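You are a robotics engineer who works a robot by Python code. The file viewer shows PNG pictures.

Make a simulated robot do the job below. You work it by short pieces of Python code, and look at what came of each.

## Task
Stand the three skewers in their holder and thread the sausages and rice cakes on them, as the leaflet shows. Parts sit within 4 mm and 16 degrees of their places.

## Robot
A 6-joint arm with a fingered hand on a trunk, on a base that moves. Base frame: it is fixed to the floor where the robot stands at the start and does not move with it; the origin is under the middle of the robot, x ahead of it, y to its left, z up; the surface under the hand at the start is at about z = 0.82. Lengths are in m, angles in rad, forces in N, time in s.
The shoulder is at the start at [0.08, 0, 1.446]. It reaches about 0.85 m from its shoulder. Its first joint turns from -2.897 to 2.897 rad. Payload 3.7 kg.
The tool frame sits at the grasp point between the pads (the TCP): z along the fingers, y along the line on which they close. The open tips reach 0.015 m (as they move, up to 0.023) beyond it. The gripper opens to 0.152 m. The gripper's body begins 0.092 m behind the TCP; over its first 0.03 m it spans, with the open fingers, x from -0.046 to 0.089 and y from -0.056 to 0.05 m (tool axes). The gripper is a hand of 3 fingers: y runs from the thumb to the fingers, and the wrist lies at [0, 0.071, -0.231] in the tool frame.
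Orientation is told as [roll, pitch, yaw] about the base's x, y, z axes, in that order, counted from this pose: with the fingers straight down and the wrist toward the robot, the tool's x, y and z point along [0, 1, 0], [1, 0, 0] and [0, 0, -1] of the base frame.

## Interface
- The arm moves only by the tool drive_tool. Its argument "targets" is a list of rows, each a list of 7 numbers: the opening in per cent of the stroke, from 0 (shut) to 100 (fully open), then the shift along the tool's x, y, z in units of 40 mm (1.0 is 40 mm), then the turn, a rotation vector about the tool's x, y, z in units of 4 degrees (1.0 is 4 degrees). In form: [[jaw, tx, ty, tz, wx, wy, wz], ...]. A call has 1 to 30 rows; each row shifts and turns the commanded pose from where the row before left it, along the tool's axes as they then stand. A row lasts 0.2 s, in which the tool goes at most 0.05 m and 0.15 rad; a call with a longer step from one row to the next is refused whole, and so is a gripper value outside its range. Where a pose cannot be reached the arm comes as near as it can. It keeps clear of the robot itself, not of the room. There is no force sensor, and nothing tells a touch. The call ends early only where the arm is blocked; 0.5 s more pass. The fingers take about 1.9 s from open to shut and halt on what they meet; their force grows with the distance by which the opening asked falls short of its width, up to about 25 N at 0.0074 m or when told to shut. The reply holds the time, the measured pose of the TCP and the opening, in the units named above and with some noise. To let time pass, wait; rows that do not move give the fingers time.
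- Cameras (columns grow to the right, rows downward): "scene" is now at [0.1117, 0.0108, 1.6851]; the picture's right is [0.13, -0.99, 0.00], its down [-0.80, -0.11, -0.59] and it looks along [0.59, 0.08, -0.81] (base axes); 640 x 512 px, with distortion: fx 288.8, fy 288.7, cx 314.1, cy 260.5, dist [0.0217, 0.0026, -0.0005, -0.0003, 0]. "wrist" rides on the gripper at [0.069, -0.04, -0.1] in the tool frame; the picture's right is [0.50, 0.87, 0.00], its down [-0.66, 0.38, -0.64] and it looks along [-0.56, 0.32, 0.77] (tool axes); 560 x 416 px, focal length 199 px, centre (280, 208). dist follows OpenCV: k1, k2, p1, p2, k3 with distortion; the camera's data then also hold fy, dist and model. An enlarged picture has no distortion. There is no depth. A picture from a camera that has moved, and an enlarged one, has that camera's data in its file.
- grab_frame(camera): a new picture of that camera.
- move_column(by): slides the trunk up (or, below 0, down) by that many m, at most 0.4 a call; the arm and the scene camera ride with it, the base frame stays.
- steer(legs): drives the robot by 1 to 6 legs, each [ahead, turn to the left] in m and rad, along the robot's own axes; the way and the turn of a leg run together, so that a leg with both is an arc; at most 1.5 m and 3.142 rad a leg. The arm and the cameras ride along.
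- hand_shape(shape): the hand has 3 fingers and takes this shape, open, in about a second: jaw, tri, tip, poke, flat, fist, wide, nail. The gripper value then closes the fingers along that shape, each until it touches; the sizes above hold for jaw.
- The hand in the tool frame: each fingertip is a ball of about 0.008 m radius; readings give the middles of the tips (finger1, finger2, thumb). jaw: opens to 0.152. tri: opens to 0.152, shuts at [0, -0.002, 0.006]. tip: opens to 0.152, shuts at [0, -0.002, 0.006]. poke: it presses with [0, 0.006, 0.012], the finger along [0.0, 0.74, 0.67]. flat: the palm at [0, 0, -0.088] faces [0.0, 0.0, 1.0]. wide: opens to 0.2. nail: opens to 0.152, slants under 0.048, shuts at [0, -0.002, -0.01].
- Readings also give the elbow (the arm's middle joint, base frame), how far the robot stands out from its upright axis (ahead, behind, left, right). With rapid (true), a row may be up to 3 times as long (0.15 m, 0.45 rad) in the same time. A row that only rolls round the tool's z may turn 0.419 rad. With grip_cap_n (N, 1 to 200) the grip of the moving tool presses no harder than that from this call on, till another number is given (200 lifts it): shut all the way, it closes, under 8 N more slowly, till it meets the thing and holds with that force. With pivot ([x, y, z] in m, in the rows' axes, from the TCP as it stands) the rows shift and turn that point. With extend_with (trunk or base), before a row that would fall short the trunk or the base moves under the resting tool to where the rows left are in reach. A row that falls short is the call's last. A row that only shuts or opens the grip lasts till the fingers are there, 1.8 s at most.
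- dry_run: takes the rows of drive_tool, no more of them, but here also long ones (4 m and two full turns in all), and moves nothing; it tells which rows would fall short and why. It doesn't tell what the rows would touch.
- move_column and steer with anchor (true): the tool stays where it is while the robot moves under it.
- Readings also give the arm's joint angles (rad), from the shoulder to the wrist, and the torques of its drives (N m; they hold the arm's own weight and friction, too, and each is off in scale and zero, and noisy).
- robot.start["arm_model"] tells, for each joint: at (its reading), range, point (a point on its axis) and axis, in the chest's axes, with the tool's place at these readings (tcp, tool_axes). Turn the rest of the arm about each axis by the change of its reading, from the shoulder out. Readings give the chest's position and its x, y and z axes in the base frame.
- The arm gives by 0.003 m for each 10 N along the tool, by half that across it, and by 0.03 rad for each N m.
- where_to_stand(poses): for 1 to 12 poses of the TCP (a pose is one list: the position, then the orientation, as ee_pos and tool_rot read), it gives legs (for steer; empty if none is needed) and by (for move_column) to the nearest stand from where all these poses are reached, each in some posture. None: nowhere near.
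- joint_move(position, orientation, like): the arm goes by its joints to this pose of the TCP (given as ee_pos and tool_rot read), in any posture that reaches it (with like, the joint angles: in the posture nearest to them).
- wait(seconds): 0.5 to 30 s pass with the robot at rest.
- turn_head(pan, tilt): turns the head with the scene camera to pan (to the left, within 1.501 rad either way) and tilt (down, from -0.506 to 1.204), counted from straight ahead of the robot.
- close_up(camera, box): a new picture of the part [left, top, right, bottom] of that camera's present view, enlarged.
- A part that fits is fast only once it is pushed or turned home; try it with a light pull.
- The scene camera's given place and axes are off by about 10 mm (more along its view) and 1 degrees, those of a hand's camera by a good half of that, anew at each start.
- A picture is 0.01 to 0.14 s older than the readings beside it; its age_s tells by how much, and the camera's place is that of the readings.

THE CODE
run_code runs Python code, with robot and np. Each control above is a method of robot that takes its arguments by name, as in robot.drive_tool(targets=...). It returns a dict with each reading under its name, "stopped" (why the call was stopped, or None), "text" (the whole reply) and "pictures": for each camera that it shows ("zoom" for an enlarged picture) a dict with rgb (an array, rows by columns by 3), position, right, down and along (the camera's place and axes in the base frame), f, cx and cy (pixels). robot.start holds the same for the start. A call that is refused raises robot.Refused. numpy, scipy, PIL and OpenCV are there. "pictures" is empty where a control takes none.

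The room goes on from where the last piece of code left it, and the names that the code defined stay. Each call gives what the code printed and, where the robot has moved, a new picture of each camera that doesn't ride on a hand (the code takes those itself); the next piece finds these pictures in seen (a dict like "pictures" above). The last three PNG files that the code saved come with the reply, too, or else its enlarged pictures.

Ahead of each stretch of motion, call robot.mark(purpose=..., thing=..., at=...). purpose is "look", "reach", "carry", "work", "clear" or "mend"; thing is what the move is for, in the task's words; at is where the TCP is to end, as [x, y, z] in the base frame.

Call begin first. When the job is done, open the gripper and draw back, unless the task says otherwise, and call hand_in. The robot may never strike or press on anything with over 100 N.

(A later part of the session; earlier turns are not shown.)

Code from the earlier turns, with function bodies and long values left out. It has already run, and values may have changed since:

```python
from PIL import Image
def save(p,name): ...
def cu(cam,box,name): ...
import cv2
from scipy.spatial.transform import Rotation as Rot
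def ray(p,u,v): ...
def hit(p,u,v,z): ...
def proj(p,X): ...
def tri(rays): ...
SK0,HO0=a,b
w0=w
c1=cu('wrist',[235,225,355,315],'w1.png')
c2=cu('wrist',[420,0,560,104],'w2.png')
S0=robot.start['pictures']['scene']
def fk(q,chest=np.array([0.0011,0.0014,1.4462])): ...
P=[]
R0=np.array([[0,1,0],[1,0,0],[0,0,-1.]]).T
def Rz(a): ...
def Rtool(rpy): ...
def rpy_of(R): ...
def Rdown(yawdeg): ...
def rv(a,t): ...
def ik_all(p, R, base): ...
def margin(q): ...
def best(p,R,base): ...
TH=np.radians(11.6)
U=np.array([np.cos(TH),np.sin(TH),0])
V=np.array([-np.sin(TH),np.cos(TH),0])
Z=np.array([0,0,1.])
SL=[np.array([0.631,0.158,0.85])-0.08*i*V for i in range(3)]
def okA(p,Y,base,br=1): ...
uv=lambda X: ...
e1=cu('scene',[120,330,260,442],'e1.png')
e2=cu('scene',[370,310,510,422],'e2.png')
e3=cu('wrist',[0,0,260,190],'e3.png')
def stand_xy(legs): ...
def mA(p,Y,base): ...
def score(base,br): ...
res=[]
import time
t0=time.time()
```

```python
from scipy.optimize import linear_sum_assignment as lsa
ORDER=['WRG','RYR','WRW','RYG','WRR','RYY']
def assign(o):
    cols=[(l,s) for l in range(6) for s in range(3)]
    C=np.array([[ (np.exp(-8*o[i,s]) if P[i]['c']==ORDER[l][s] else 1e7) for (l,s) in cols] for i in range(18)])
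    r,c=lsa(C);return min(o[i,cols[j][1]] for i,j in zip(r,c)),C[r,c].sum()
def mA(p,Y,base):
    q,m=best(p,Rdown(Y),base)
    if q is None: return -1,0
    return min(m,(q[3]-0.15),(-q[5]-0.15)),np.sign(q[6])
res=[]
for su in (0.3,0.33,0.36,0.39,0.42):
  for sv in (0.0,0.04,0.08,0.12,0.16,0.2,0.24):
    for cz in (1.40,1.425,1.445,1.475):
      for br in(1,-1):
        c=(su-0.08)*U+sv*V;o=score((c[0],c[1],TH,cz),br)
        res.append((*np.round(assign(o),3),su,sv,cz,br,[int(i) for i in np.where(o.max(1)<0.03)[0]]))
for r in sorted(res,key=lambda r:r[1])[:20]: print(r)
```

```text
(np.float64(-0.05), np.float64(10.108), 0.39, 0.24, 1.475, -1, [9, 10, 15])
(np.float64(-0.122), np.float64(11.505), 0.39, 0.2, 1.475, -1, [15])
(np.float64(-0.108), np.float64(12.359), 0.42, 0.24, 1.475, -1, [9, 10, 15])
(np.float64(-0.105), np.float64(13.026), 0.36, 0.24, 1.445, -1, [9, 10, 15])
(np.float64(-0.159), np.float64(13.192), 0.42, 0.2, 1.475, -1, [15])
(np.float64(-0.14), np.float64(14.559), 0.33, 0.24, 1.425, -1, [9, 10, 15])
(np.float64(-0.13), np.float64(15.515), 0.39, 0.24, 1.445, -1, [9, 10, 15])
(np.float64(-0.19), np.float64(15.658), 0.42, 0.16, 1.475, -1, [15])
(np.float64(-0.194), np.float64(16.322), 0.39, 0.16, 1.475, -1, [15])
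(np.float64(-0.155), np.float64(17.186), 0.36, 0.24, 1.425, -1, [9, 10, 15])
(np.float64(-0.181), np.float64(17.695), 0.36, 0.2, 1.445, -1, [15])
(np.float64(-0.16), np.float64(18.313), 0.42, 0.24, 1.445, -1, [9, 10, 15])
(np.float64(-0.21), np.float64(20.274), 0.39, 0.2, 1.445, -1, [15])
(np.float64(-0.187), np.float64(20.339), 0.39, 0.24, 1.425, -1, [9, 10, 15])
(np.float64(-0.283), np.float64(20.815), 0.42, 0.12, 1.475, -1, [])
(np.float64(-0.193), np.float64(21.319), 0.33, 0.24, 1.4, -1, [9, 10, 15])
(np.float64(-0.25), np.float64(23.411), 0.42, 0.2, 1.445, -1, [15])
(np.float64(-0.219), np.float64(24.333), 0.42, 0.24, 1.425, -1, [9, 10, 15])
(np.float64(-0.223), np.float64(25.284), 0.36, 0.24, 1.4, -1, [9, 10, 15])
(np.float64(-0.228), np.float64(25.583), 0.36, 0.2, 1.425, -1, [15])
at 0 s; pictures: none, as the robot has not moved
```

```python
CZ=(1.30,1.35,1.40,1.44,1.475)
def tables(su,sv,br):
    c=(su-0.08)*U+sv*V
    YS=[11.6+60*j for j in range(6)]
    f=lambda p,Y,cz:(lambda m:m[0] if m[1]==br else -1)(mA(p,Y,(c[0],c[1],TH,cz)))
    PL=np.array([[[min(f([*s[:2],z],Y,cz) for z in (0.90,1.025)) for cz in CZ] for Y in YS] for s in SL])
    PK=np.array([[[min(f([*p['xy'],z],p['ang']-90+60*j,cz) for z in (0.843,0.89)) for cz in CZ] for j in range(6)] for p in P])
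    return PL,PK
def score2(su,sv,br):
    PL,PK=tables(su,sv,br);PL=PL.max(2);PK=PK.max(2)
    return np.array([[max(min(PK[i,j],max(PL[s,j],PL[s,(j+3)%6])) for j in range(6)) for s in range(3)] for i in range(18)])
res=[]
for su in (0.27,0.3,0.33,0.36,0.39,0.42):
  for sv in (-0.05,0.0,0.04,0.08,0.12,0.16,0.2,0.24):
      for br in(1,-1):
        o=score2(su,sv,br)
        res.append((*[float(x) for x in np.round(assign(o),3)],su,sv,br,[int(i) for i in np.where(o.max(1)<0.03)[0]]))
for r in sorted(res,key=lambda r:r[1])[:14]: print(r)
PL,PK=tables(0.37,0.2,-1)
print(PL[:,:,-1].round(2))
for i in range(18): print(i,P[i]['c'],round(P[i]['ang']),PK[i,:,-1].round(2),PK[i].max(1).round(2))
```

```text
(0.002, 4.35, 0.27, 0.24, -1, [9])
(-0.047, 4.946, 0.27, 0.2, -1, [])
(0.003, 4.951, 0.3, 0.24, -1, [9])
(-0.013, 5.617, 0.33, 0.24, -1, [])
(-0.072, 6.208, 0.3, 0.2, -1, [])
(-0.02, 6.765, 0.36, 0.24, -1, [])
(-0.089, 7.373, 0.33, 0.2, -1, [])
(-0.118, 8.058, 0.27, 0.16, -1, [])
(-0.048, 8.235, 0.39, 0.24, -1, [10])
(-0.098, 8.396, 0.36, 0.2, -1, [15])
(-0.098, 9.33, 0.39, 0.2, -1, [15])
(-0.145, 10.142, 0.3, 0.16, -1, [])
(-0.09, 10.164, 0.42, 0.2, -1, [15])
(-0.105, 10.208, 0.42, 0.24, -1, [9, 10, 15])
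[[-0.62 -0.1   0.36 -1.   -1.   -1.  ]
 [-0.47  0.06  0.18 -1.   -1.   -1.  ]
 [-0.29  0.21  0.04 -1.   -1.   -1.  ]]
0 W 41 [-1.   -1.   -1.   -1.    0.29 -1.  ] [-1.   -1.   -0.2   0.48  0.29 -1.  ]
1 W 22 [-1.   -1.   -1.   -1.    0.36 -1.  ] [-1.   -1.   -1.    0.24  0.55 -1.  ]
2 G 13 [-1.   -1.   -1.   -1.    0.46 -1.  ] [-1.   -1.   -0.28  0.3   0.65 -1.  ]
3 R 167 [-1.    0.14 -1.   -1.   -1.   -1.  ] [ 0.04  0.66 -1.   -1.   -1.   -1.  ]
4 R 96 [-1.   -1.    0.49  0.37 -1.   -1.  ] [-1.   -0.12  0.49  0.37 -1.   -1.  ]
5 R 17 [-1.   -1.   -1.    0.38  0.65 -1.  ] [-1.   -1.   -0.24  0.38  0.65 -1.  ]
6 R 98 [-1.   -1.    0.66 -0.01 -1.   -1.  ] [-1.    0.08  0.66 -0.01 -1.   -1.  ]
7 R 98 [-1.   -1.    0.72 -1.   -1.   -1.  ] [-0.38  0.02  0.72 -1.   -1.   -1.  ]
8 R 114 [-1.   -1.    0.6   0.01 -1.   -1.  ] [-1.   -0.01  0.6   0.01 -1.   -1.  ]
9 G 28 [-1.   -1.    0.05  0.54  0.08 -1.  ] [-1.   -1.    0.05  0.54  0.08 -1.  ]
10 Y 18 [-1.   -1.   -0.    0.49  0.17 -1.  ] [-1.   -1.   -0.    0.49  0.17 -1.  ]
11 W 1 [-1.   -1.   -0.18  0.1   0.7  -1.  ] [-1.   -1.   -0.18  0.1   0.7  -1.  ]
12 Y 112 [-1.   -0.05  0.47  0.16 -1.   -1.  ] [-1.   -0.05  0.47  0.16 -1.   -1.  ]
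13 R 125 [-0.22  0.18  0.75 -1.   -1.   -1.  ] [-0.22  0.18  0.75 -1.   -1.   -1.  ]
14 R 100 [-0.26  0.06  0.68 -1.   -1.   -1.  ] [-0.26  0.06  0.68 -1.   -1.   -1.  ]
15 Y 67 [-1.   -0.32 -0.01  0.64 -1.   -1.  ] [-1.   -0.32 -0.01  0.64 -1.   -1.  ]
16 Y 21 [-1.   -1.   -0.22  0.29  0.46 -1.  ] [-1.   -1.   -0.22  0.29  0.46 -1.  ]
17 W 124 [-0.23  0.26  0.51 -1.   -1.   -1.  ] [-0.23  0.26  0.51 -1.   -1.   -1.  ]
at 0 s; pictures: none, as the robot has not moved
```

```python
print([uv(hit(e1,*q,0)) for q in[(480,299),(502,299),(508,290),(366,402),(393,385)]],[uv(hit(e2,*q,0)) for q in[(129,331),(155,331)]])
print(uv(hit(e1,80,263,0.82)),uv(hit(e1,129,88,0.82)),uv(hit(e2,509,77,0.82)))
def score3(su,sv,cz,br,sl=10,czp=None):
    c=(su-0.08)*U+sv*V
    YS=[11.6+60*j for j in range(6)]
    f=lambda p,Y,cz:(lambda m:m[0] if m[1]==br else -1)(mA(p,Y,(c[0],c[1],TH,cz)))
    PL=np.array([[min(f([*s[:2],z],Y,cz) for z in (0.90,1.025)) for Y in YS] for s in SL])
    PK=np.array([[max(min(f([*p['xy'],z],p['ang']-90+60*j+d,zz) for z in (0.843,0.89)) for d in(-sl,0,sl) for zz in (czp or [cz])) for j in range(6)] for p in P])
    return np.array([[max(min(PK[i,j],max(PL[s,j],PL[s,(j+3)%6])) for j in range(6)) for s in range(3)] for i in range(18)])
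res=[]
for su in (0.27,0.3,0.33,0.36,0.39):
  for sv in (0.16,0.2,0.24,0.28,0.32):
    for cz,czp in ((1.425,None),(1.45,None),(1.475,None),(1.475,[1.475,1.40,1.33])):
        o=score3(su,sv,cz,-1,10,czp)
        res.append((*[float(x) for x in np.round(assign(o),3)],su,sv,cz,czp,[int(i) for i in np.where(o.max(1)<0.03)[0]]))
for r in sorted([r for r in res if r[5] is None],key=lambda r:r[1])[:8]: print(r)
for r in sorted([r for r in res if r[5]],key=lambda r:r[1])[:14]: print(r)
```

```text
[array([0.4853, 0.4379]), array([0.4835, 0.4121]), array([0.4929, 0.4061]), array([0.386 , 0.5541]), array([0.4012, 0.5264])] [array([ 0.4836, -0.4999]), array([ 0.4813, -0.5311])]
[0.3414 0.4651] [0.45   0.4639] [ 0.4482 -0.565 ]
(-0.018, 6.225, 0.39, 0.24, 1.475, None, [])
(0.006, 6.296, 0.39, 0.28, 1.475, None, [])
(-0.005, 6.855, 0.36, 0.28, 1.45, None, [])
(-0.054, 7.901, 0.33, 0.28, 1.425, None, [])
(-0.081, 8.118, 0.36, 0.24, 1.45, None, [])
(-0.098, 8.34, 0.39, 0.2, 1.475, None, [])
(-0.006, 8.555, 0.39, 0.28, 1.45, None, [])
(-0.079, 8.825, 0.36, 0.32, 1.45, None, [16])
(0.003, 3.802, 0.3, 0.24, 1.475, [1.475, 1.4, 1.33], [])
(-0.047, 4.531, 0.27, 0.2, 1.475, [1.475, 1.4, 1.33], [])
(-0.013, 4.63, 0.33, 0.24, 1.475, [1.475, 1.4, 1.33], [])
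(0.064, 4.907, 0.33, 0.28, 1.475, [1.475, 1.4, 1.33], [])
(0.057, 4.943, 0.36, 0.28, 1.475, [1.475, 1.4, 1.33], [])
(-0.02, 5.556, 0.36, 0.24, 1.475, [1.475, 1.4, 1.33], [])
(-0.072, 5.689, 0.3, 0.2, 1.475, [1.475, 1.4, 1.33], [])
(0.006, 6.181, 0.39, 0.28, 1.475, [1.475, 1.4, 1.33], [])
(-0.018, 6.225, 0.39, 0.24, 1.475, [1.475, 1.4, 1.33], [])
(-0.089, 6.73, 0.33, 0.2, 1.475, [1.475, 1.4, 1.33], [])
(-0.118, 6.744, 0.27, 0.16, 1.475, [1.475, 1.4, 1.33], [])
(-0.098, 7.505, 0.36, 0.2, 1.475, [1.475, 1.4, 1.33], [])
(-0.145, 7.865, 0.3, 0.16, 1.475, [1.475, 1.4, 1.33], [])
(-0.098, 8.34, 0.39, 0.2, 1.475, [1.475, 1.4, 1.33], [])
at 0 s; pictures: none, as the robot has not moved
```

```python
res=[]
for su in (0.40,0.44,0.48,0.52):
  for sv in (-0.1,-0.05,0,0.05,0.1,0.15,0.2):
    for br in (1,-1):
        o=score3(su,sv,1.475,br,10,None)
        res.append((*[float(x) for x in np.round(assign(o),3)],su,sv,br,[int(i) for i in np.where(o.max(1)<0.03)[0]]))
for r in sorted(res,key=lambda r:r[1])[:8]: print(r)
for su,sv in((0.33,0.25),(0.37,0.22),(0.39,0.2)):
  c=(su-0.08)*U+sv*V
  for z in (0.9,0.96,1.025):
    print(su,sv,z,[[np.round(best([*s[:2],z],Rot.from_rotvec(-V*np.radians(t)).as_matrix()@Rdown(71.6),(c[0],c[1],TH,1.475))[1],2) for t in(0,5,10)] for s in SL])
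```

```text
(-0.066, 7.631, 0.48, 0.2, -1, [])
(-0.096, 8.615, 0.4, 0.2, -1, [])
(-0.079, 8.64, 0.44, 0.2, -1, [])
(0.001, 10.127, 0.52, 0.2, 1, [4, 6, 8, 10, 12])
(-0.203, 11.633, 0.4, 0.15, -1, [])
(-0.193, 11.808, 0.44, 0.15, -1, [])
(-0.088, 11.947, 0.48, 0.2, 1, [4, 6, 8, 12, 15])
(-0.212, 12.832, 0.52, 0.2, -1, [4, 6, 8, 12])
0.33 0.25 0.9 [[np.float64(0.35), np.float64(0.39), np.float64(0.45)], [np.float64(0.52), np.float64(0.55), np.float64(0.6)], [np.float64(0.68), np.float64(0.75), np.float64(0.78)]]
0.33 0.25 0.96 [[np.float64(0.17), np.float64(0.22), np.float64(0.27)], [np.float64(0.33), np.float64(0.37), np.float64(0.41)], [np.float64(0.52), np.float64(0.54), np.float64(0.57)]]
0.33 0.25 1.025 [[np.float64(0.01), np.float64(0.04), np.float64(0.08)], [np.float64(0.16), np.float64(0.19), np.float64(0.22)], [np.float64(0.34), np.float64(0.35), np.float64(0.38)]]
0.37 0.22 0.9 [[np.float64(0.28), np.float64(0.34), np.float64(0.41)], [np.float64(0.44), np.float64(0.49), np.float64(0.55)], [np.float64(0.61), np.float64(0.65), np.float64(0.69)]]
0.37 0.22 0.96 [[np.float64(0.11), np.float64(0.16), np.float64(0.22)], [np.float64(0.27), np.float64(0.31), np.float64(0.36)], [np.float64(0.43), np.float64(0.46), np.float64(0.5)]]
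0.37 0.22 1.025 [[np.float64(-0.06), np.float64(-0.02), np.float64(0.03)], [np.float64(0.09), np.float64(0.13), np.float64(0.17)], [np.float64(0.25), np.float64(0.28), np.float64(0.31)]]
0.39 0.2 0.9 [[np.float64(0.24), np.float64(0.31), np.float64(0.38)], [np.float64(0.4), np.float64(0.46), np.float64(0.52)], [np.float64(0.56), np.float64(0.61), np.float64(0.66)]]
0.39 0.2 0.96 [[np.float64(0.07), np.float64(0.13), np.float64(0.2)], [np.float64(0.23), np.float64(0.28), np.float64(0.34)], [np.float64(0.39), np.float64(0.42), np.float64(0.47)]]
0.39 0.2 1.025 [[np.float64(-0.1), np.float64(-0.06), np.float64(-0.0)], [np.float64(0.06), np.float64(0.09), np.float64(0.14)], [np.float64(0.21), np.float64(0.24), np.float64(0.27)]]
at 0 s; pictures: none, as the robot has not moved
```

```python
from scipy.spatial.transform import Slerp
RH=np.stack([Z,-V,U],1)   # tool x up, y right, z ahead
SKP=[]
for (a0,a1) in (((114,343),(603,309)),((80,229),(554,197)),((55,148),(519,117))):
    p0,p1=hit(SK0,*a0,0.843),hit(SK0,*a1,0.843);d=(p1-p0);print(uv(p0),uv(p1),np.linalg.norm(d),np.degrees(np.arctan2(d[1],d[0])))
    SKP.append(p0+d/np.linalg.norm(d)*0.08)
def seg(p0,Ra,p1,Rb,n):
    s=Slerp([0,1],Rot.from_matrix([Ra,Rb]));return [(p0+(p1-p0)*t,s(t).as_matrix()) for t in np.linspace(0,1,n)]
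def pathm(poses,base):
    qs=[];ms=[]
    for p,R in poses:
        q,m=best(p,R,base)
        if q is None: return -1,None
        qs.append(q);ms.append(min(m,q[3]-0.15,-q[5]-0.15))
    qs=np.array(qs)
    if np.abs(np.diff(qs,axis=0)).max()>1.5: return -0.5,qs
    return min(ms),qs
res=[]
for su in (0.16,0.2,0.24,0.28,0.32,0.36):
  for sv in (-0.25,-0.2,-0.15,-0.1,-0.05,0,0.05):
    for cz in (1.3,1.35,1.4,1.446):
        c=(su-0.08)*U+sv*V;base=(c[0],c[1],TH,cz);ms=[]
        for i in range(3):
            ps=seg(SKP[i],Rdown(191.6),SKP[i]+0.08*Z,Rdown(191.6),2)+seg(SKP[i]+0.08*Z,Rdown(191.6),SL[i]+0.10*Z,RH,10)+[(SL[i]+0.05*Z,RH),(SL[i]+0.05*Z-0.04*U,RH)]
            ms.append(pathm(ps,base)[0])
        res.append((round(float(min(ms)),2),su,sv,cz))
for cz in (1.3,1.35,1.4,1.446): print(sorted([r for r in res if r[3]==cz],reverse=True)[:6])
```

```text
[ 0.5575 -0.3187] [ 0.5586 -0.4998] 0.18102829445905866 -78.02431591691625
[ 0.6057 -0.3177] [ 0.6069 -0.4982] 0.18054719973632072 -78.02220321755922
[ 0.6418 -0.3166] [ 0.6432 -0.4971] 0.18050210952068957 -77.97198123888208
[(0.41, 0.16, -0.05, 1.3), (0.38, 0.2, 0, 1.3), (0.31, 0.2, -0.05, 1.3), (0.3, 0.16, -0.1, 1.3), (0.29, 0.24, 0, 1.3), (0.24, 0.24, 0.05, 1.3)]
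[(0.45, 0.2, -0.05, 1.35), (0.36, 0.24, -0.05, 1.35), (0.34, 0.24, 0, 1.35), (0.29, 0.28, -0.05, 1.35), (0.25, 0.16, -0.05, 1.35), (0.25, 0.16, -0.1, 1.35)]
[(0.47, 0.24, -0.05, 1.4), (0.33, 0.28, -0.05, 1.4), (0.29, 0.2, -0.05, 1.4), (0.22, 0.28, 0, 1.4), (0.21, 0.16, -0.1, 1.4), (0.19, 0.2, -0.1, 1.4)]
[(0.35, 0.28, -0.05, 1.446), (0.21, 0.2, -0.1, 1.446), (0.2, 0.32, -0.05, 1.446), (0.16, 0.24, -0.1, 1.446), (0.14, 0.32, 0, 1.446), (0.03, 0.36, -0.05, 1.446)]
at 0 s; pictures: none, as the robot has not moved
```

```python
def pose(r): return np.array(r['ee_pos']),Rtool(r['tool_rot'])
def cam_in_tool(p,r):
    t,R=pose(r);return R.T@(p['position']-t),R.T@np.stack([p['right'],p['down'],p['along']],1)
r=robot.grab_frame(camera='wrist');w=r['pictures']['wrist'];print(r['text']);print(cam_in_tool(w,r))
ims=[]
t,R=pose(r)
for k,ft in enumerate(r['fingertips']):
    X=t+R@np.array(ft);c=proj(w,X);print(c)
    rr=robot.close_up(camera='wrist',box=[int(c[0]-47),int(c[1]-35),int(c[0]+47),int(c[1]+35)]);p=rr['pictures']['zoom']
    t2_,R2=pose(rr);X=t2_+R2@np.array(ft)
    im=np.ascontiguousarray(p['rgb']).copy()
    d=X-p['position'];d/=np.linalg.norm(d);e=np.cross(d,[0,0,1]);e/=np.linalg.norm(e);f_=np.cross(d,e)
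    pts=proj(p,np.array([X+0.008*(np.cos(a_)*e+np.sin(a_)*f_) for a_ in np.linspace(0,6.3,60)]))
    cv2.polylines(im,[pts.astype(np.int32)],True,(255,0,0),1);Image.fromarray(im).save(f'ft{k}.png')
# noise of readings
E=np.array([(lambda r:r['ee_pos']+r['tool_rot']+r['robot x, y, heading'])(robot.grab_frame(camera='wrist')) for _ in range(12)]);print(E.mean(0),E.std(0))
```

```text
taken
Traceback (most recent call last):
  File "code18", line 5, in <module>
    r=robot.grab_frame(camera='wrist');w=r['pictures']['wrist'];print(r['text']);print(cam_in_tool(w,r))
                                                                                       ~~~~~~~~~~~^^^^^
  File "code18", line 4, in cam_in_tool
    t,R=pose(r);return R.T@(p['position']-t),R.T@np.stack([p['right'],p['down'],p['along']],1)
        ~~~~^^^
  File "code18", line 2, in pose
    def pose(r): return np.array(r['ee_pos']),Rtool(r['tool_rot'])
                                 ~^^^^^^^^^^
KeyError: 'ee_pos'
at 0 s; pictures: none, as the robot has not moved
```

```python
print(r.keys())
WS=[robot.grab_frame(camera='wrist')['pictures']['wrist'] for _ in range(10)]
E=np.array([np.r_[p['position'],p['right'],p['along']] for p in WS]);print(E.mean(0),E.std(0))
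r=robot.start;print(cam_in_tool(w0,r))
ims=[]
t,R=pose(r)
def circ(p,X,rad=0.008):
    d=X-p['position'];d/=np.linalg.norm(d);e=np.cross(d,[0,0.1,1]);e/=np.linalg.norm(e);f_=np.cross(d,e)
    return proj(p,np.array([X+rad*(np.cos(a_)*e+np.sin(a_)*f_) for a_ in np.linspace(0,6.3,60)]))
for k,ft in enumerate(r['fingertips']):
    X=t+R@np.array(ft);c=proj(w0,X);print(c)
    rr=robot.close_up(camera='wrist',box=[int(c[0]-47),int(c[1]-35),int(c[0]+47),int(c[1]+35)]);p=rr['pictures']['zoom']
    im=np.ascontiguousarray(p['rgb']).copy()
    cv2.polylines(im,[circ(p,X).astype(np.int32)],True,(255,0,0),1);Image.fromarray(im).save(f'ft{k}.png')
```

```text
dict_keys(['stopped', 'text', 'taken', 'pictures'])
[ 0.4914 -0.0088  1.0216  0.8665  0.4992 -0.0002  0.3211 -0.5576 -0.7656] [0. 0. 0. 0. 0. 0. 0. 0. 0.]
(array([ 0.0685, -0.0404, -0.0994]), array([[ 0.5009, -0.6624, -0.557 ],
       [ 0.8655,  0.3836,  0.3222],
       [ 0.0002, -0.6434,  0.7656]]))
[420.3679 133.9375]
[280.4965 269.5344]
[144.174  133.8276]
at 0 s; pictures: ft0.png, ft1.png, ft2.png
```

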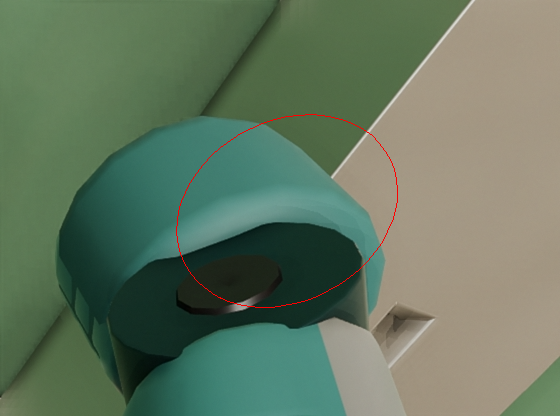

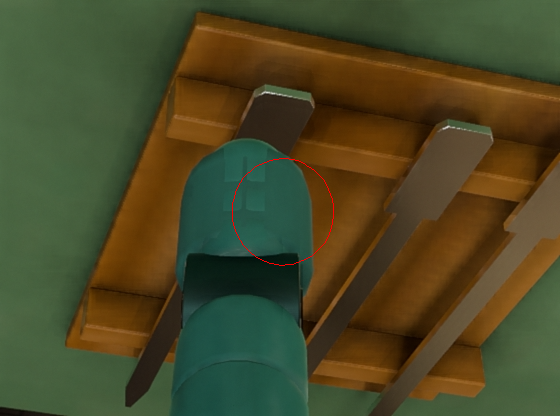

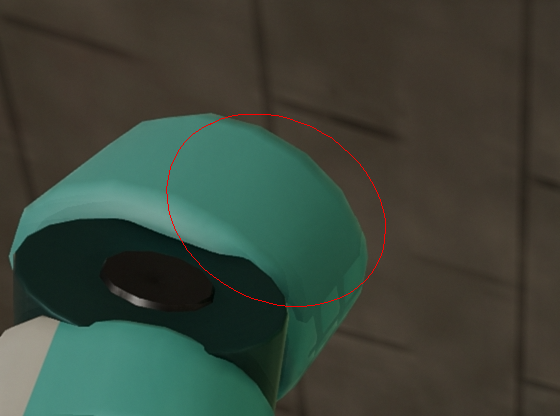

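```python
ST={'p':np.array([0.5315,-0.0772,0.9222]),'R':R0.copy(),'g':100.0,'r':robot.start}
def base_now():
    r=ST['r'];x,y,h=r['robot x, y, heading'];return (x,y,h,r['chest position'][2])
def rows_of(poses,gs):
    p,R=ST['p'],ST['R'];rows=[]
    for (p1,R1),g in zip(poses,gs):
        rows.append([float(g),*(R.T@(p1-p)/0.04),*(Rot.from_matrix(R.T@R1).as_rotvec()/np.radians(4))]);p,R=p1,R1
    return [[float(x) for x in r] for r in rows]
def report(r):
    t,R=pose(r)
    print('t',r['time'],'stop',r['stopped'],'pos',t,'uv',uv(t),'err mm',((t-ST['p'])*1000).round(1),'rot err deg',np.degrees(Rot.from_matrix(R@ST['R'].T).as_rotvec()).round(2),'gap',r['finger_gap'],'chest',r['chest position'][2])
    print('  q',r['joint angles'],'tips',r['fingertips'])
LOG=[]
def run(poses,g=None,quiet=False,**kw):
    if g is None: g=ST['g']
    gs=np.broadcast_to(g,(len(poses),))
    for i in range(0,len(poses),30):
        r=robot.drive_tool(targets=rows_of(poses[i:i+30],gs[i:i+30]),**kw)
        ST['p'],ST['R']=poses[i:i+30][-1];ST['g']=float(gs[i:i+30][-1]);ST['r']=r;LOG.append((r,ST['p'],ST['R']))
        if r['stopped']: 
            print('STOPPED',r['text']);report(r);ST['p'],ST['R']=pose(r);raise RuntimeError('stopped')
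    if not quiet: report(r)
    return r
def resample(dense,vmax=0.04,wmax=0.13,ease=True,nmin=1):
    # dense: list of poses starting at the present one; even out and ease the steps
    ps=np.array([d[0] for d in dense]);Rs=Rot.from_matrix([d[1] for d in dense])
    ds=np.maximum(np.linalg.norm(np.diff(ps,axis=0),axis=1)/vmax,(Rs[:-1].inv()*Rs[1:]).magnitude()/wmax)+1e-9
    s=np.r_[0,np.cumsum(ds)];L=s[-1]
    n=max(nmin,int(np.ceil(L+(1.2 if ease and L>1 else 0))))
    w=np.ones(n)
    if ease and n>2: w[0]=0.5;w[-1]=0.35
    t=np.cumsum(w)/w.sum()*L;t[-1]=L;t=np.minimum(t,L)
    sl=Slerp(s,Rs)
    return [(np.array([np.interp(x,s,ps[:,k]) for k in range(3)]),sl(x).as_matrix()) for x in t]
def fkb(q,base):
    p,R,pts=fk(q,np.zeros(3));Rb=Rz(base[2]);o=np.array([base[0],base[1],base[3]]);return Rb@p+o,Rb@R,pts@Rb.T+o
def jpath(p1,R1,n=60,p0=None,Ra=None):
    b=base_now();p0=ST['p'] if p0 is None else p0;Ra=ST['R'] if Ra is None else Ra
    q0=best(p0,Ra,b)[0];q1=best(p1,R1,b)[0]
    return [fkb(q0+(q1-q0)*t,b)[:2] for t in np.linspace(0,1,n)]
def show(poses,step=1):
    for p,R in poses[::step]:
        q,m=best(p,R,base_now());print(uv(p).round(3),p[2].round(3),np.degrees(rpy_of(R)).round(0),None if q is None else q.round(2),round(m,2))
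YK=192.0
T1=np.array([SKP[0][0]-0.205,SKP[0][1],0.93])
path1=resample(jpath(T1,Rdown(YK)),wmax=0.14)
print(len(path1));show(path1,2)
print(robot.dry_run(targets=rows_of(path1,[22]*len(path1)))['text'])
```

```text
23
[ 0.507 -0.192] 0.92 [-1. -2. -3.] [ 0.17  0.87  0.    0.45 -0.09 -1.98 -0.1 ] 0.03
[ 0.509 -0.23 ] 0.912 [ -5.  -8. -17.] [ 0.23  0.81  0.    0.55 -0.02 -1.93  0.11] 0.08
[ 0.503 -0.265] 0.907 [ -6. -14. -32.] [ 0.29  0.76  0.    0.65  0.04 -1.88  0.32] 0.13
[ 0.491 -0.297] 0.905 [ -6. -19. -47.] [ 0.35  0.71  0.    0.74  0.1  -1.82  0.53] 0.18
[ 0.474 -0.324] 0.905 [ -4. -22. -64.] [ 0.42  0.66  0.    0.84  0.17 -1.77  0.74] 0.23
[ 0.454 -0.345] 0.905 [ -0. -23. -80.] [ 0.48  0.61  0.    0.94  0.23 -1.72  0.95] 0.28
[ 0.431 -0.359] 0.906 [  3. -23. -97.] [ 0.54  0.56  0.    1.04  0.29 -1.67  1.16] 0.34
[ 0.41  -0.367] 0.908 [   6.  -20. -114.] [ 0.6   0.51  0.    1.13  0.36 -1.62  1.37] 0.39
[ 0.39 -0.37] 0.91 [   7.  -16. -130.] [ 0.66  0.45  0.    1.23  0.42 -1.57  1.57] 0.44
[ 0.374 -0.368] 0.915 [   6.  -10. -145.] [ 0.72  0.4   0.    1.33  0.48 -1.52  1.78] 0.49
[ 0.362 -0.362] 0.923 [   3.   -4. -159.] [ 0.78  0.35  0.    1.43  0.55 -1.47  2.  ] 0.54
[ 0.357 -0.357] 0.93 [  -0.   -0. -168.] [ 0.83  0.32  0.    1.49  0.59 -1.43  2.14] 0.58
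every row is in reach
fingertips at the last pose, as now bent (base frame): [[0.396, -0.358, 0.924], [0.366, -0.216, 0.925], [0.504, -0.261, 0.924]]
at 0 s; pictures: scene
```

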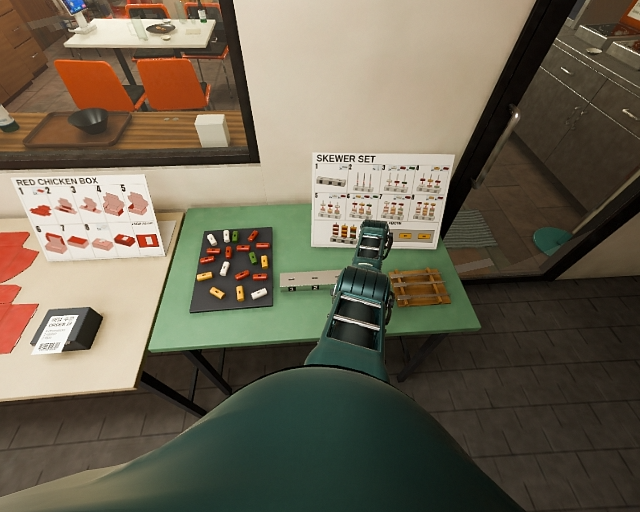

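```python
def hires(n=4):
    W,H=560//n,416//n;out=np.zeros((416*n,560*n,3),np.uint8);p0=None
    for j in range(n):
        for i in range(n):
            p=robot.close_up(camera='wrist',box=[i*W,j*H,(i+1)*W,(j+1)*H])['pictures']['zoom']
            if p0 is None: p0=dict(p)
            out[j*416:(j+1)*416,i*560:(i+1)*560]=p['rgb']
            if (i,j)==(n-1,n-1): assert abs(p['cx']+i*560-p0['cx'])<1.0,(p['cx'],p0['cx'])
    p0['rgb']=out;p0['r']=ST['r'];p0['cmd']=(ST['p'].copy(),ST['R'].copy());return p0
HV={}
t0=time.time();HV['start']=hires();print(time.time()-t0,{k:v for k,v in HV['start'].items() if k in('f','cx','cy')})
SC={}
robot.mark(purpose='reach',thing='first skewer',at=[float(x) for x in SKP[0]])
run(path1[:9],np.linspace(100,40,10)[1:])
HV['mid']=hires()
run(resample([(ST['p'],ST['R'])]+path1[9:],wmax=0.14),22)
HV['end']=hires()
def small(p,name,k=2): Image.fromarray(cv2.resize(p['rgb'],None,fx=1/k,fy=1/k,interpolation=cv2.INTER_AREA)).save(name)
small(HV['mid'],'a.png');small(HV['end'],'b.png')
print(ST['r']['text'])
```

```text
5.217974424362183 {'f': 795.3, 'cx': 1120.0, 'cy': 832.0}
t 2.4 stop None pos [ 0.5302 -0.2205  0.9049] uv [ 0.475  -0.3226] err mm [0.6 1.5 0. ] rot err deg [-0.05  0.11 -0.04] gap 0.0594 chest 1.4462
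  q [0.41, 0.654, 0.0, 0.853, 0.168, -1.782, 0.747] tips [[0.0306, 0.0184, 0.0063], [-0.0317, 0.0179, 0.0058], [0.0, -0.0391, 0.0066]]
t 5.9 stop None pos [ 0.423  -0.2774  0.9323] uv [ 0.3586 -0.3568] err mm [1.2 1.  2.3] rot err deg [ 0.18 -0.02  0.01] gap 0.0332 chest 1.4462
  q [0.822, 0.312, 0.0, 1.503, 0.593, -1.436, 2.145] tips [[0.0214, 0.0129, 0.0066], [-0.0208, 0.0121, 0.0064], [-0.0003, -0.0246, 0.0057]]
time: 5.9
ee_pos: [0.423, -0.2774, 0.9323]
tool_rot: [-0.003, 0.001, -2.932]
finger_gap: 0.0332
shape: jaw
fingertips: [[0.0214, 0.0129, 0.0066], [-0.0208, 0.0121, 0.0064], [-0.0003, -0.0246, 0.0057]]
joint angles: [0.822, 0.312, 0.0, 1.503, 0.593, -1.436, 2.145]
joint torques: [0.03, 10.05, -0.31, 5.47, 0.58, 0.24, -0.14]
elbow: [0.1741, -0.1036, 1.1302]
joints allow a turn about the tool's z of: [0.698, -1.047]
trunk travel left (down, up): [-0.807, 0.033]
robot x, y, heading: [-0.0003, 0.0013, 0.003]
stands out: [0.499, 0.268, 0.304, 0.364]
chest position: [0.0011, 0.0014, 1.4462]
chest axes: [[1.0, 0.0, -0.0001], [0.0, 1.0, 0.0], [0.0001, 0.0, 1.0]]
head pan, tilt: [0.131, 0.937]
at 6 s; pictures: scene, a.png, b.png
```

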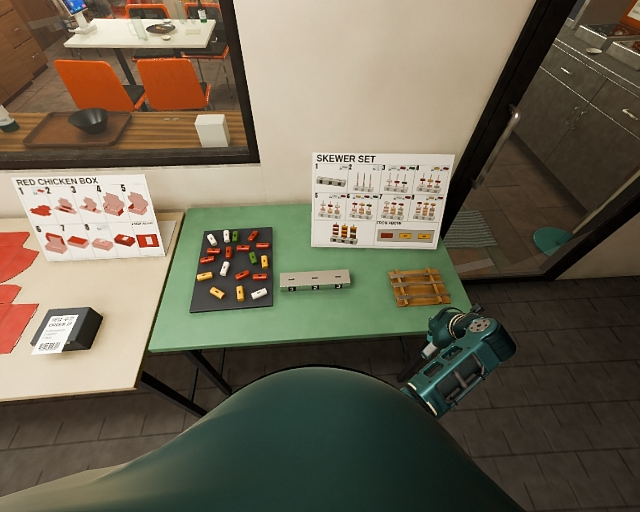

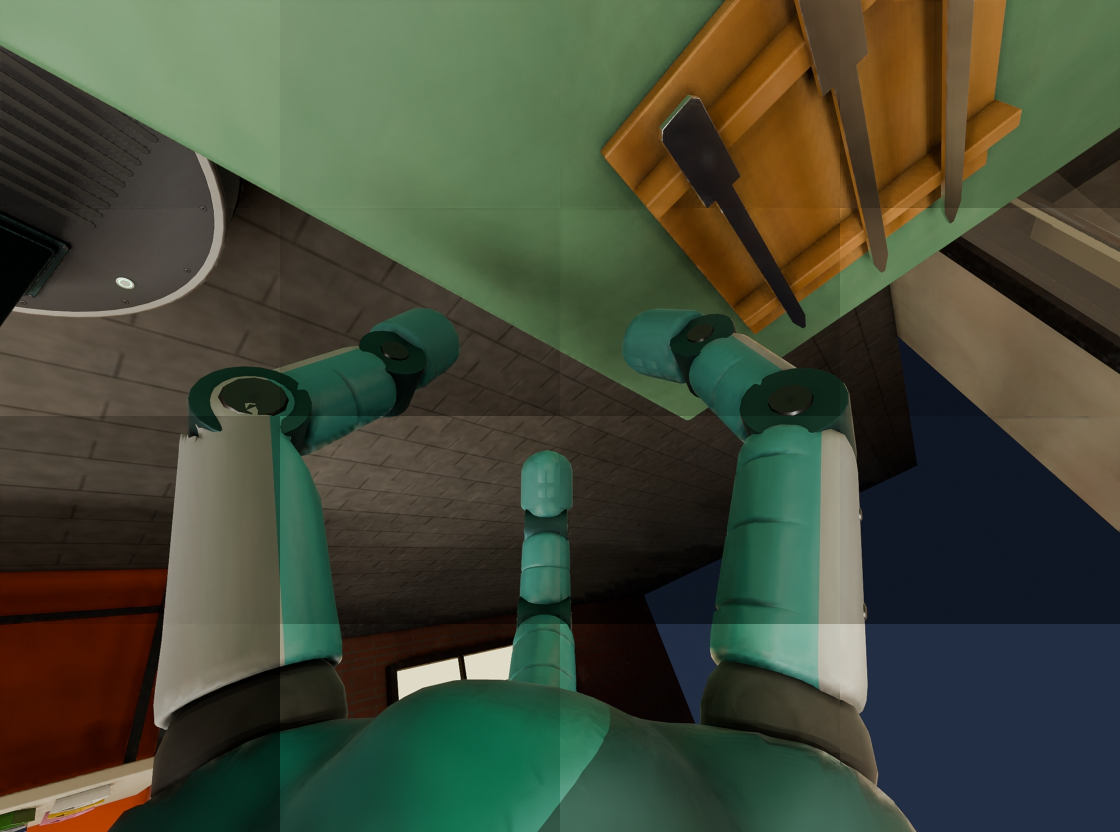

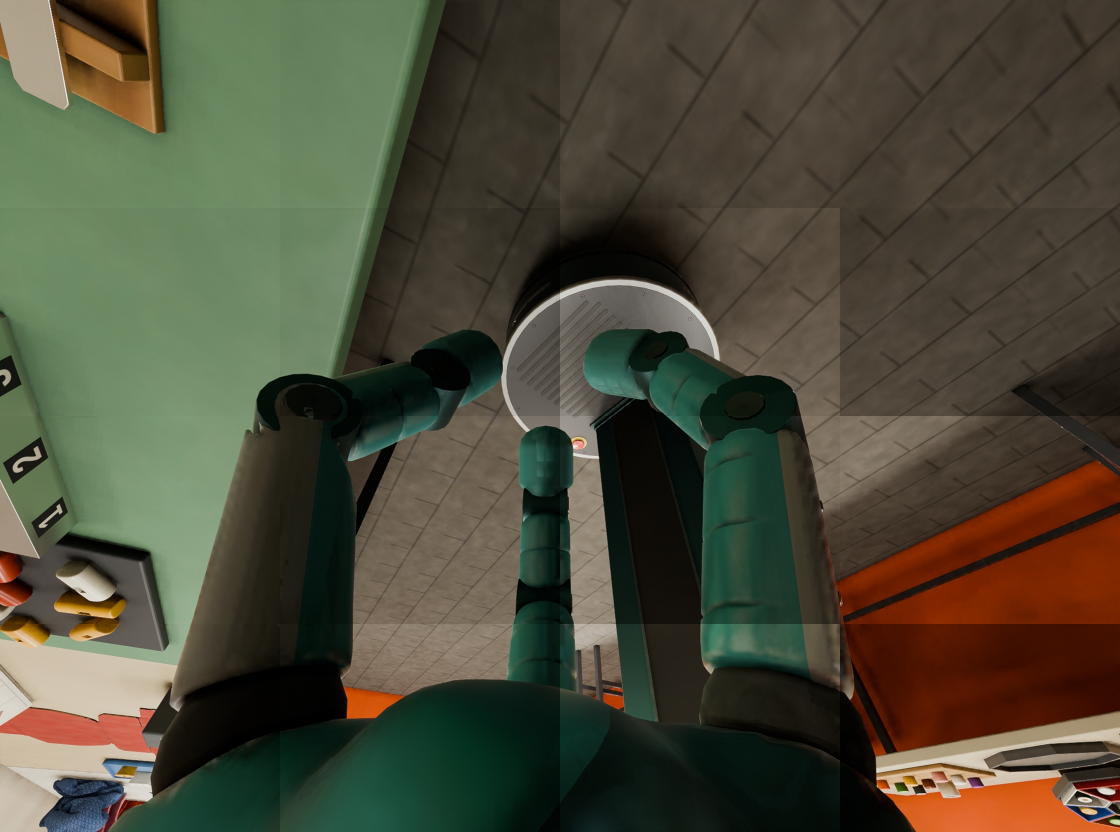

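```python
SC['hold0']=cu('scene',[276,250,356,314],'s0.png')
SC['rack0']=cu('scene',[385,260,455,316],'s1.png')
def resync(r):
    ST['r']=r;ST['p'],ST['R']=pose(r);LOG.append((r,ST['p'],ST['R']))
def steer(legs,**kw):
    b0_=base_now();r=robot.steer(legs=legs,**kw);p,R=ST['p'],ST['R'];resync(r);b1=base_now()
    if not kw.get('anchor') and not r['stopped']:
        D=Rz(b1[2]-b0_[2]);ST['p']=D@(p-[b0_[0],b0_[1],0])+[b1[0],b1[1],0];ST['R']=D@R
    print('base',b1,uv(np.array(b1[:2])));report(r);return r
steer([[0.205,0.0]])
HV['pre1']=hires();small(HV['pre1'],'a.png')
```

```text
base (0.2037, -0.0012, 0.001, 1.445) [ 0.1993 -0.0421]
t 8.1 stop None pos [ 0.6269 -0.2776  0.9306] uv [ 0.5583 -0.398 ] err mm [1.7 4.1 0.6] rot err deg [0.1  0.08 0.3 ] gap 0.0332 chest 1.445
  q [0.822, 0.312, 0.0, 1.503, 0.592, -1.438, 2.142] tips [[0.0214, 0.0129, 0.0066], [-0.0208, 0.0121, 0.0064], [-0.0003, -0.0246, 0.0057]]
at 8 s; pictures: scene, s0.png, s1.png, a.png
```

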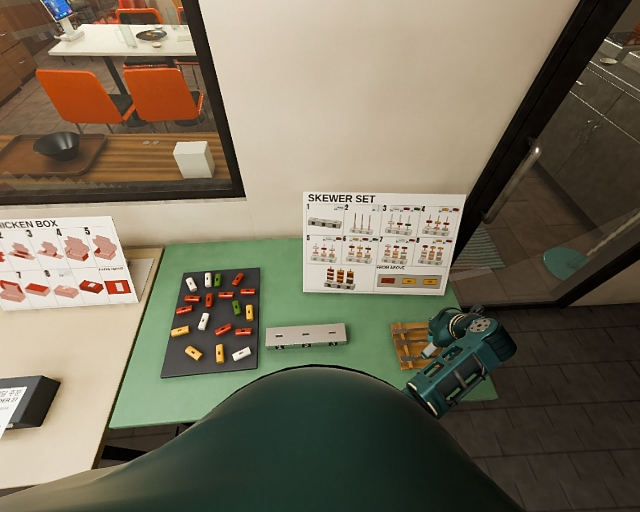

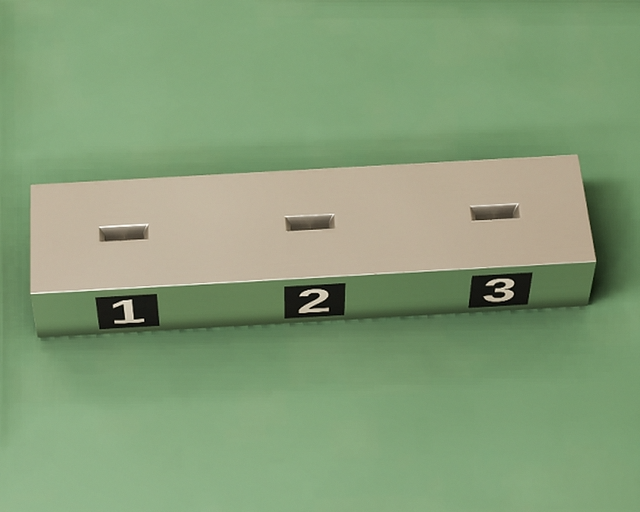

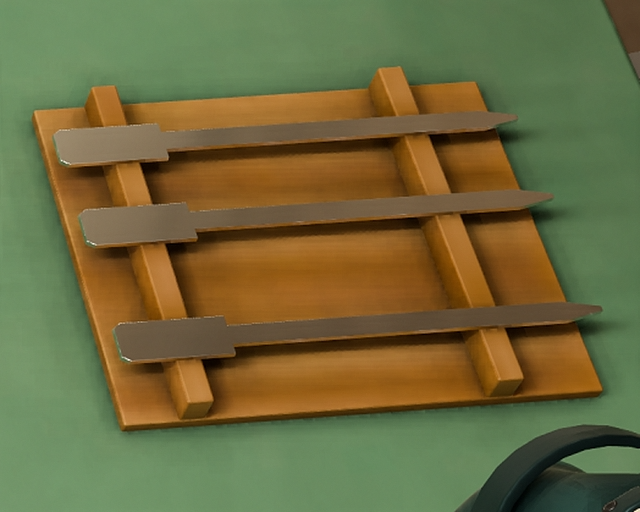

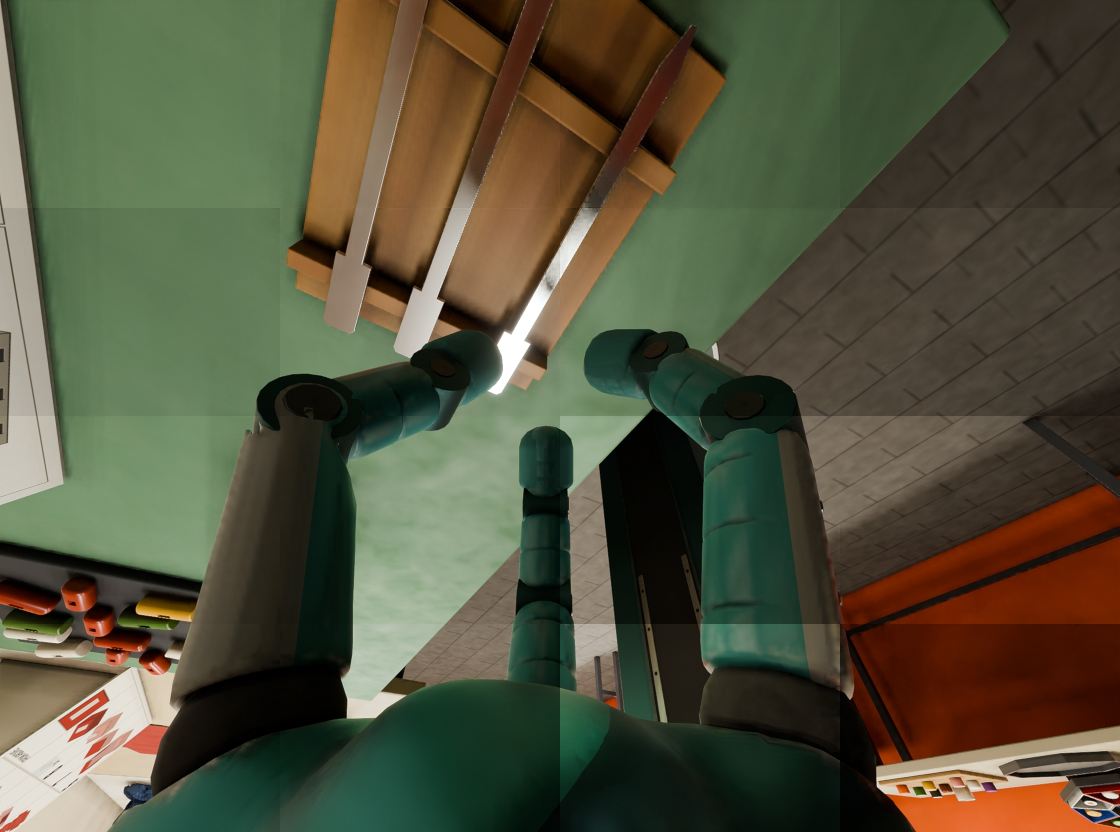

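```python
for k,p in HV.items(): print(k,cam_in_tool(p,p['r'])[0],cam_in_tool(p,p['r'])[1][:,2],p['r']['chest position'],p['r']['robot x, y, heading'])
def sheet(items,name,half=24,zoom=4,cols=6):
    S=2*half*zoom;rows=(len(items)+cols-1)//cols;out=np.zeros((rows*S,cols*S,3),np.uint8)
    for n,(img,u,v,lab) in enumerate(items):
        M=np.array([[zoom,0,S/2-zoom*u],[0,zoom,S/2-zoom*v]],float)
        c=cv2.warpAffine(np.ascontiguousarray(img),M,(S,S),flags=cv2.INTER_CUBIC)
        m=S//2
        for a_,b_ in(((m-16,m),(m-5,m)),((m+5,m),(m+16,m)),((m,m-16),(m,m-5)),((m,m+5),(m,m+16))): cv2.line(c,a_,b_,(0,255,255),1)
        cv2.putText(c,lab,(3,13),0,0.45,(255,255,0),1);c[:,0]=255;c[0]=255
        out[n//cols*S:(n//cols+1)*S,n%cols*S:(n%cols+1)*S]=c
    Image.fromarray(out).save(name)
HV['c1']=dict(c1,r=robot.start)
OB={('pre1','bNR'):(1450,158),('pre1','tip0'):(1388,54),('pre1','s2f'):(674,502),('pre1','s2n'):(742,532),('pre1','s1f'):(830,574),('pre1','s1n'):(890,604),('pre1','s0f'):(1006,666),('pre1','s0n'):(1058,688),('pre1','bNL'):(1052,778),('pre1','bFL'):(590,576),('pre1','tNR'):(2018,80),
('mid','tip0'):(1606,652),('mid','tip1'):(1764,540),('mid','tip2'):(1900,444),('mid','s0f'):(1478,356),('mid','s0n'):(1416,414),('mid','bNL'):(1206,304),('mid','bNR'):(1504,666),('mid','tNR'):(1372,838),('mid','s1f'):(1734,114),('mid','s1n'):(1650,192),
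('end','bNL'):(320,264),('c1','bNL'):(146,53),('c1','bFL'):(516,128),('c1','bNR'):(45,308),('c1','tip0'):(93,357),('c1','tip2'):(275,380),('c1','s1f'):(333,212),('c1','s1n'):(291,204),('c1','s2f'):(426,228),('c1','s2n'):(386,220),('start','tNR'):(796,1192)}
def showOB(keys,name='o.png',**kw): sheet([(HV[k[0]]['rgb'],*OB[k],k[0]+' '+k[1]) for k in keys],name,**kw)
showOB(list(OB))
```

```text
start [ 0.0685 -0.0404 -0.0994] [-0.557   0.3222  0.7656] [0.0011, 0.0014, 1.4462] [-0.0003, 0.0013, 0.003]
mid [ 0.068  -0.0389 -0.0989] [-0.5578  0.3204  0.7656] [0.0012, 0.0014, 1.4462] [-0.0003, 0.0013, 0.003]
end [ 0.069  -0.0392 -0.0991] [-0.5568  0.3233  0.7652] [0.0011, 0.0014, 1.4462] [-0.0003, 0.0013, 0.003]
pre1 [ 0.0681 -0.0391 -0.0997] [-0.5565  0.3207  0.7664] [0.2045, 0.0002, 1.445] [0.2037, -0.0012, 0.001]
at 8 s; pictures: o.png
```

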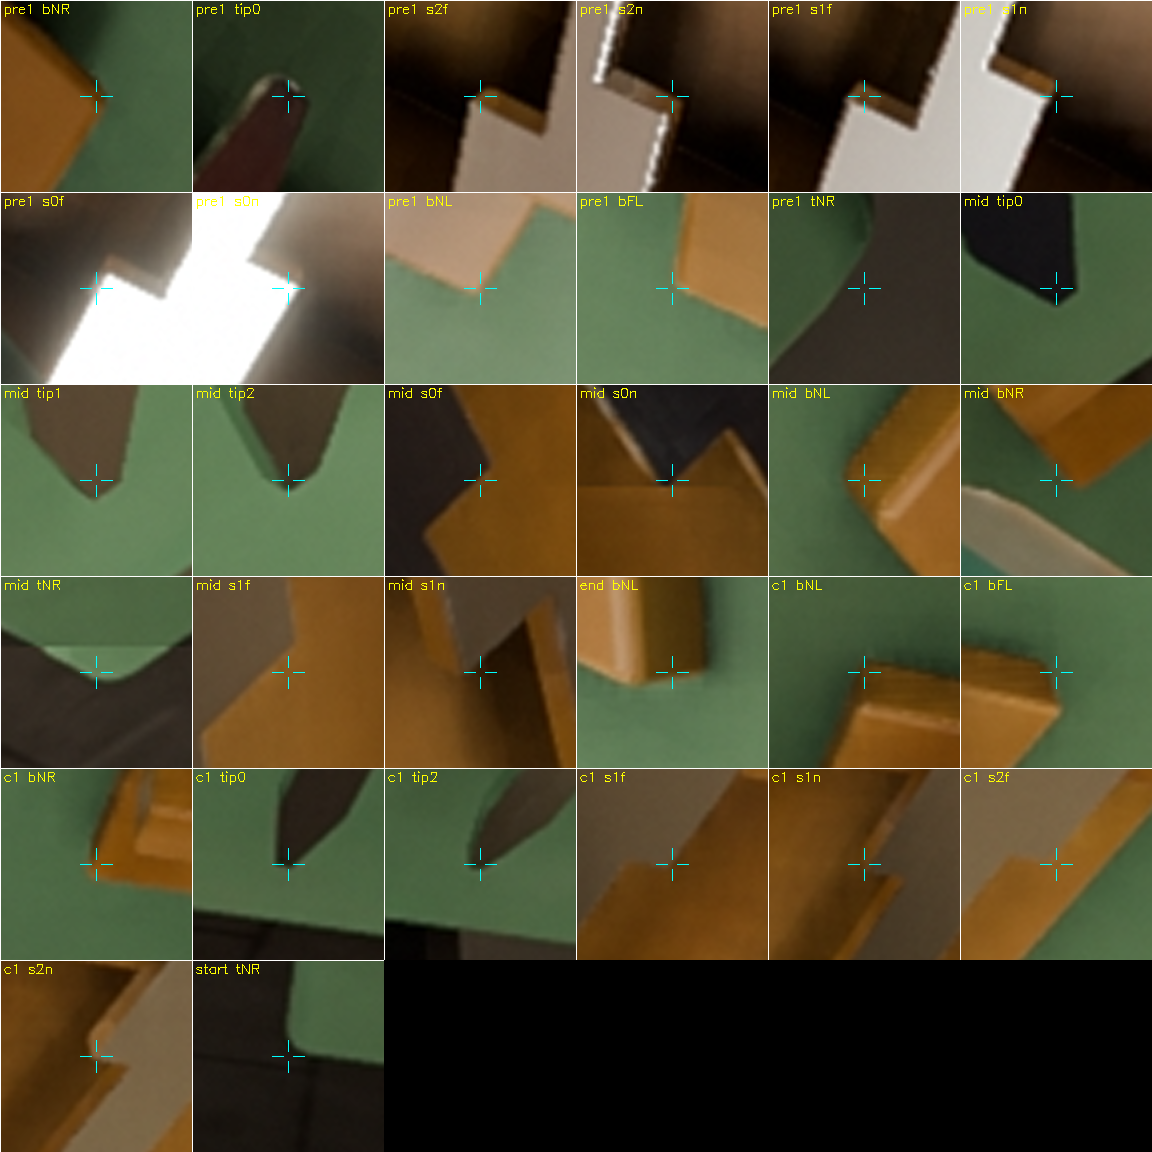

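```python
from scipy.optimize import least_squares
COR={('pre1','bNR'):(2,1.7),('pre1','tip0'):(2.5,0),('pre1','s2f'):(-2.2,2),('pre1','s2n'):(-1,4.5),('pre1','s1f'):(-3.7,1),('pre1','s1n'):(-1.5,.2),('pre1','s0f'):(2.5,-3.5),('pre1','s0n'):(2.5,-.5),('pre1','bNL'):(-.5,1.5),('pre1','bFL'):(1.2,.2),
('mid','tip0'):(2.7,2.7),('mid','tip1'):(3,2.5),('mid','tip2'):(4,.7),('mid','s0f'):(2.7,-2.7),('mid','s0n'):(-.5,1.7),('mid','bNL'):(4.5,10),('mid','bNR'):(5.7,2.2),('mid','s1f'):(1.5,-6.5),('mid','s1n'):(-4,.5),('end','bNL'):(-9,2.7),
('c1','bNL'):(0,8.7),('c1','bFL'):(1,9.5),('c1','bNR'):(-2,3.2),('c1','tip0'):(-.5,.7),('c1','tip2'):(-.5,1),('c1','s1f'):(-2.5,1),('c1','s1n'):(.5,.5),('c1','s2f'):(-3.5,-.7),('c1','s2n'):(-.2,.5)}
OB={k:(OB[k][0]+d[0],OB[k][1]+d[1]) for k,d in COR.items()}
HV['c2']=dict(c2,r=robot.start)
CM_p=np.array([0.08*np.cos(np.pi/6),-0.04,-0.1]);_a=np.array([-np.cos(np.pi/6)*np.sin(np.radians(40)),0.5*np.sin(np.radians(40)),np.cos(np.radians(40))]);_r=np.array([0.5,np.cos(np.pi/6),0])
CM_R=np.stack([_r,np.cross(_a,_r),_a],1)
def camR(p):
    M=np.stack([p['right'],p['down'],p['along']],1);u_,s_,v_=np.linalg.svd(M);return u_@v_
def toolpose(p):
    R=camR(p)@CM_R.T;return p['position']-R@CM_p,R
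for k,p in HV.items():
    t,R=toolpose(p);t2_,R2=pose(p['r']);print(k,t,((t-t2_)*1000).round(1),np.degrees(Rot.from_matrix(R@R2.T).as_rotvec()).round(2), ((t-p['cmd'][0])*1000).round(1) if 'cmd' in p else '')
OB.update({('c2','l2TL'):(351,76),('c2','l2TR'):(206,262),('c2','l2BL'):(231,86),('c2','l2BR'):(115,249)})
new={('end','l2TL'):(28,966),('end','l2TR'):(6,924),('end','l2BL'):(96,914),('end','l2BR'):(78,872)}
OB.update(new)
Image.fromarray(cv2.resize(HV['end']['rgb'][600:1140,0:200],None,fx=2,fy=2)).save('b.png')
showOB(list(OB))
```

```text
start [ 0.5314 -0.0782  0.9217] [-0.3 -0.8 -0.5] [-0.05 -0.01  0.06] [-0.1 -1.  -0.5]
mid [ 0.5294 -0.2223  0.9044] [-0.8 -1.8 -0.5] [ 0.    0.03 -0.09] [-0.3 -0.3 -0.5]
end [ 0.422  -0.2773  0.9315] [-1.   0.1 -0.8] [0.03 0.09 0.09] [0.2 1.1 1.5]
pre1 [ 0.6258 -0.2766  0.9302] [-1.1  1.  -0.4] [ 0.   -0.05  0.01] [0.6 5.1 0.2]
c1 [ 0.5314 -0.0782  0.9217] [-0.3 -0.8 -0.5] [-0.05 -0.01  0.06] 
c2 [ 0.5314 -0.0782  0.9217] [-0.3 -0.8 -0.5] [-0.05 -0.01  0.06]
at 8 s; pictures: b.png, o.png
```

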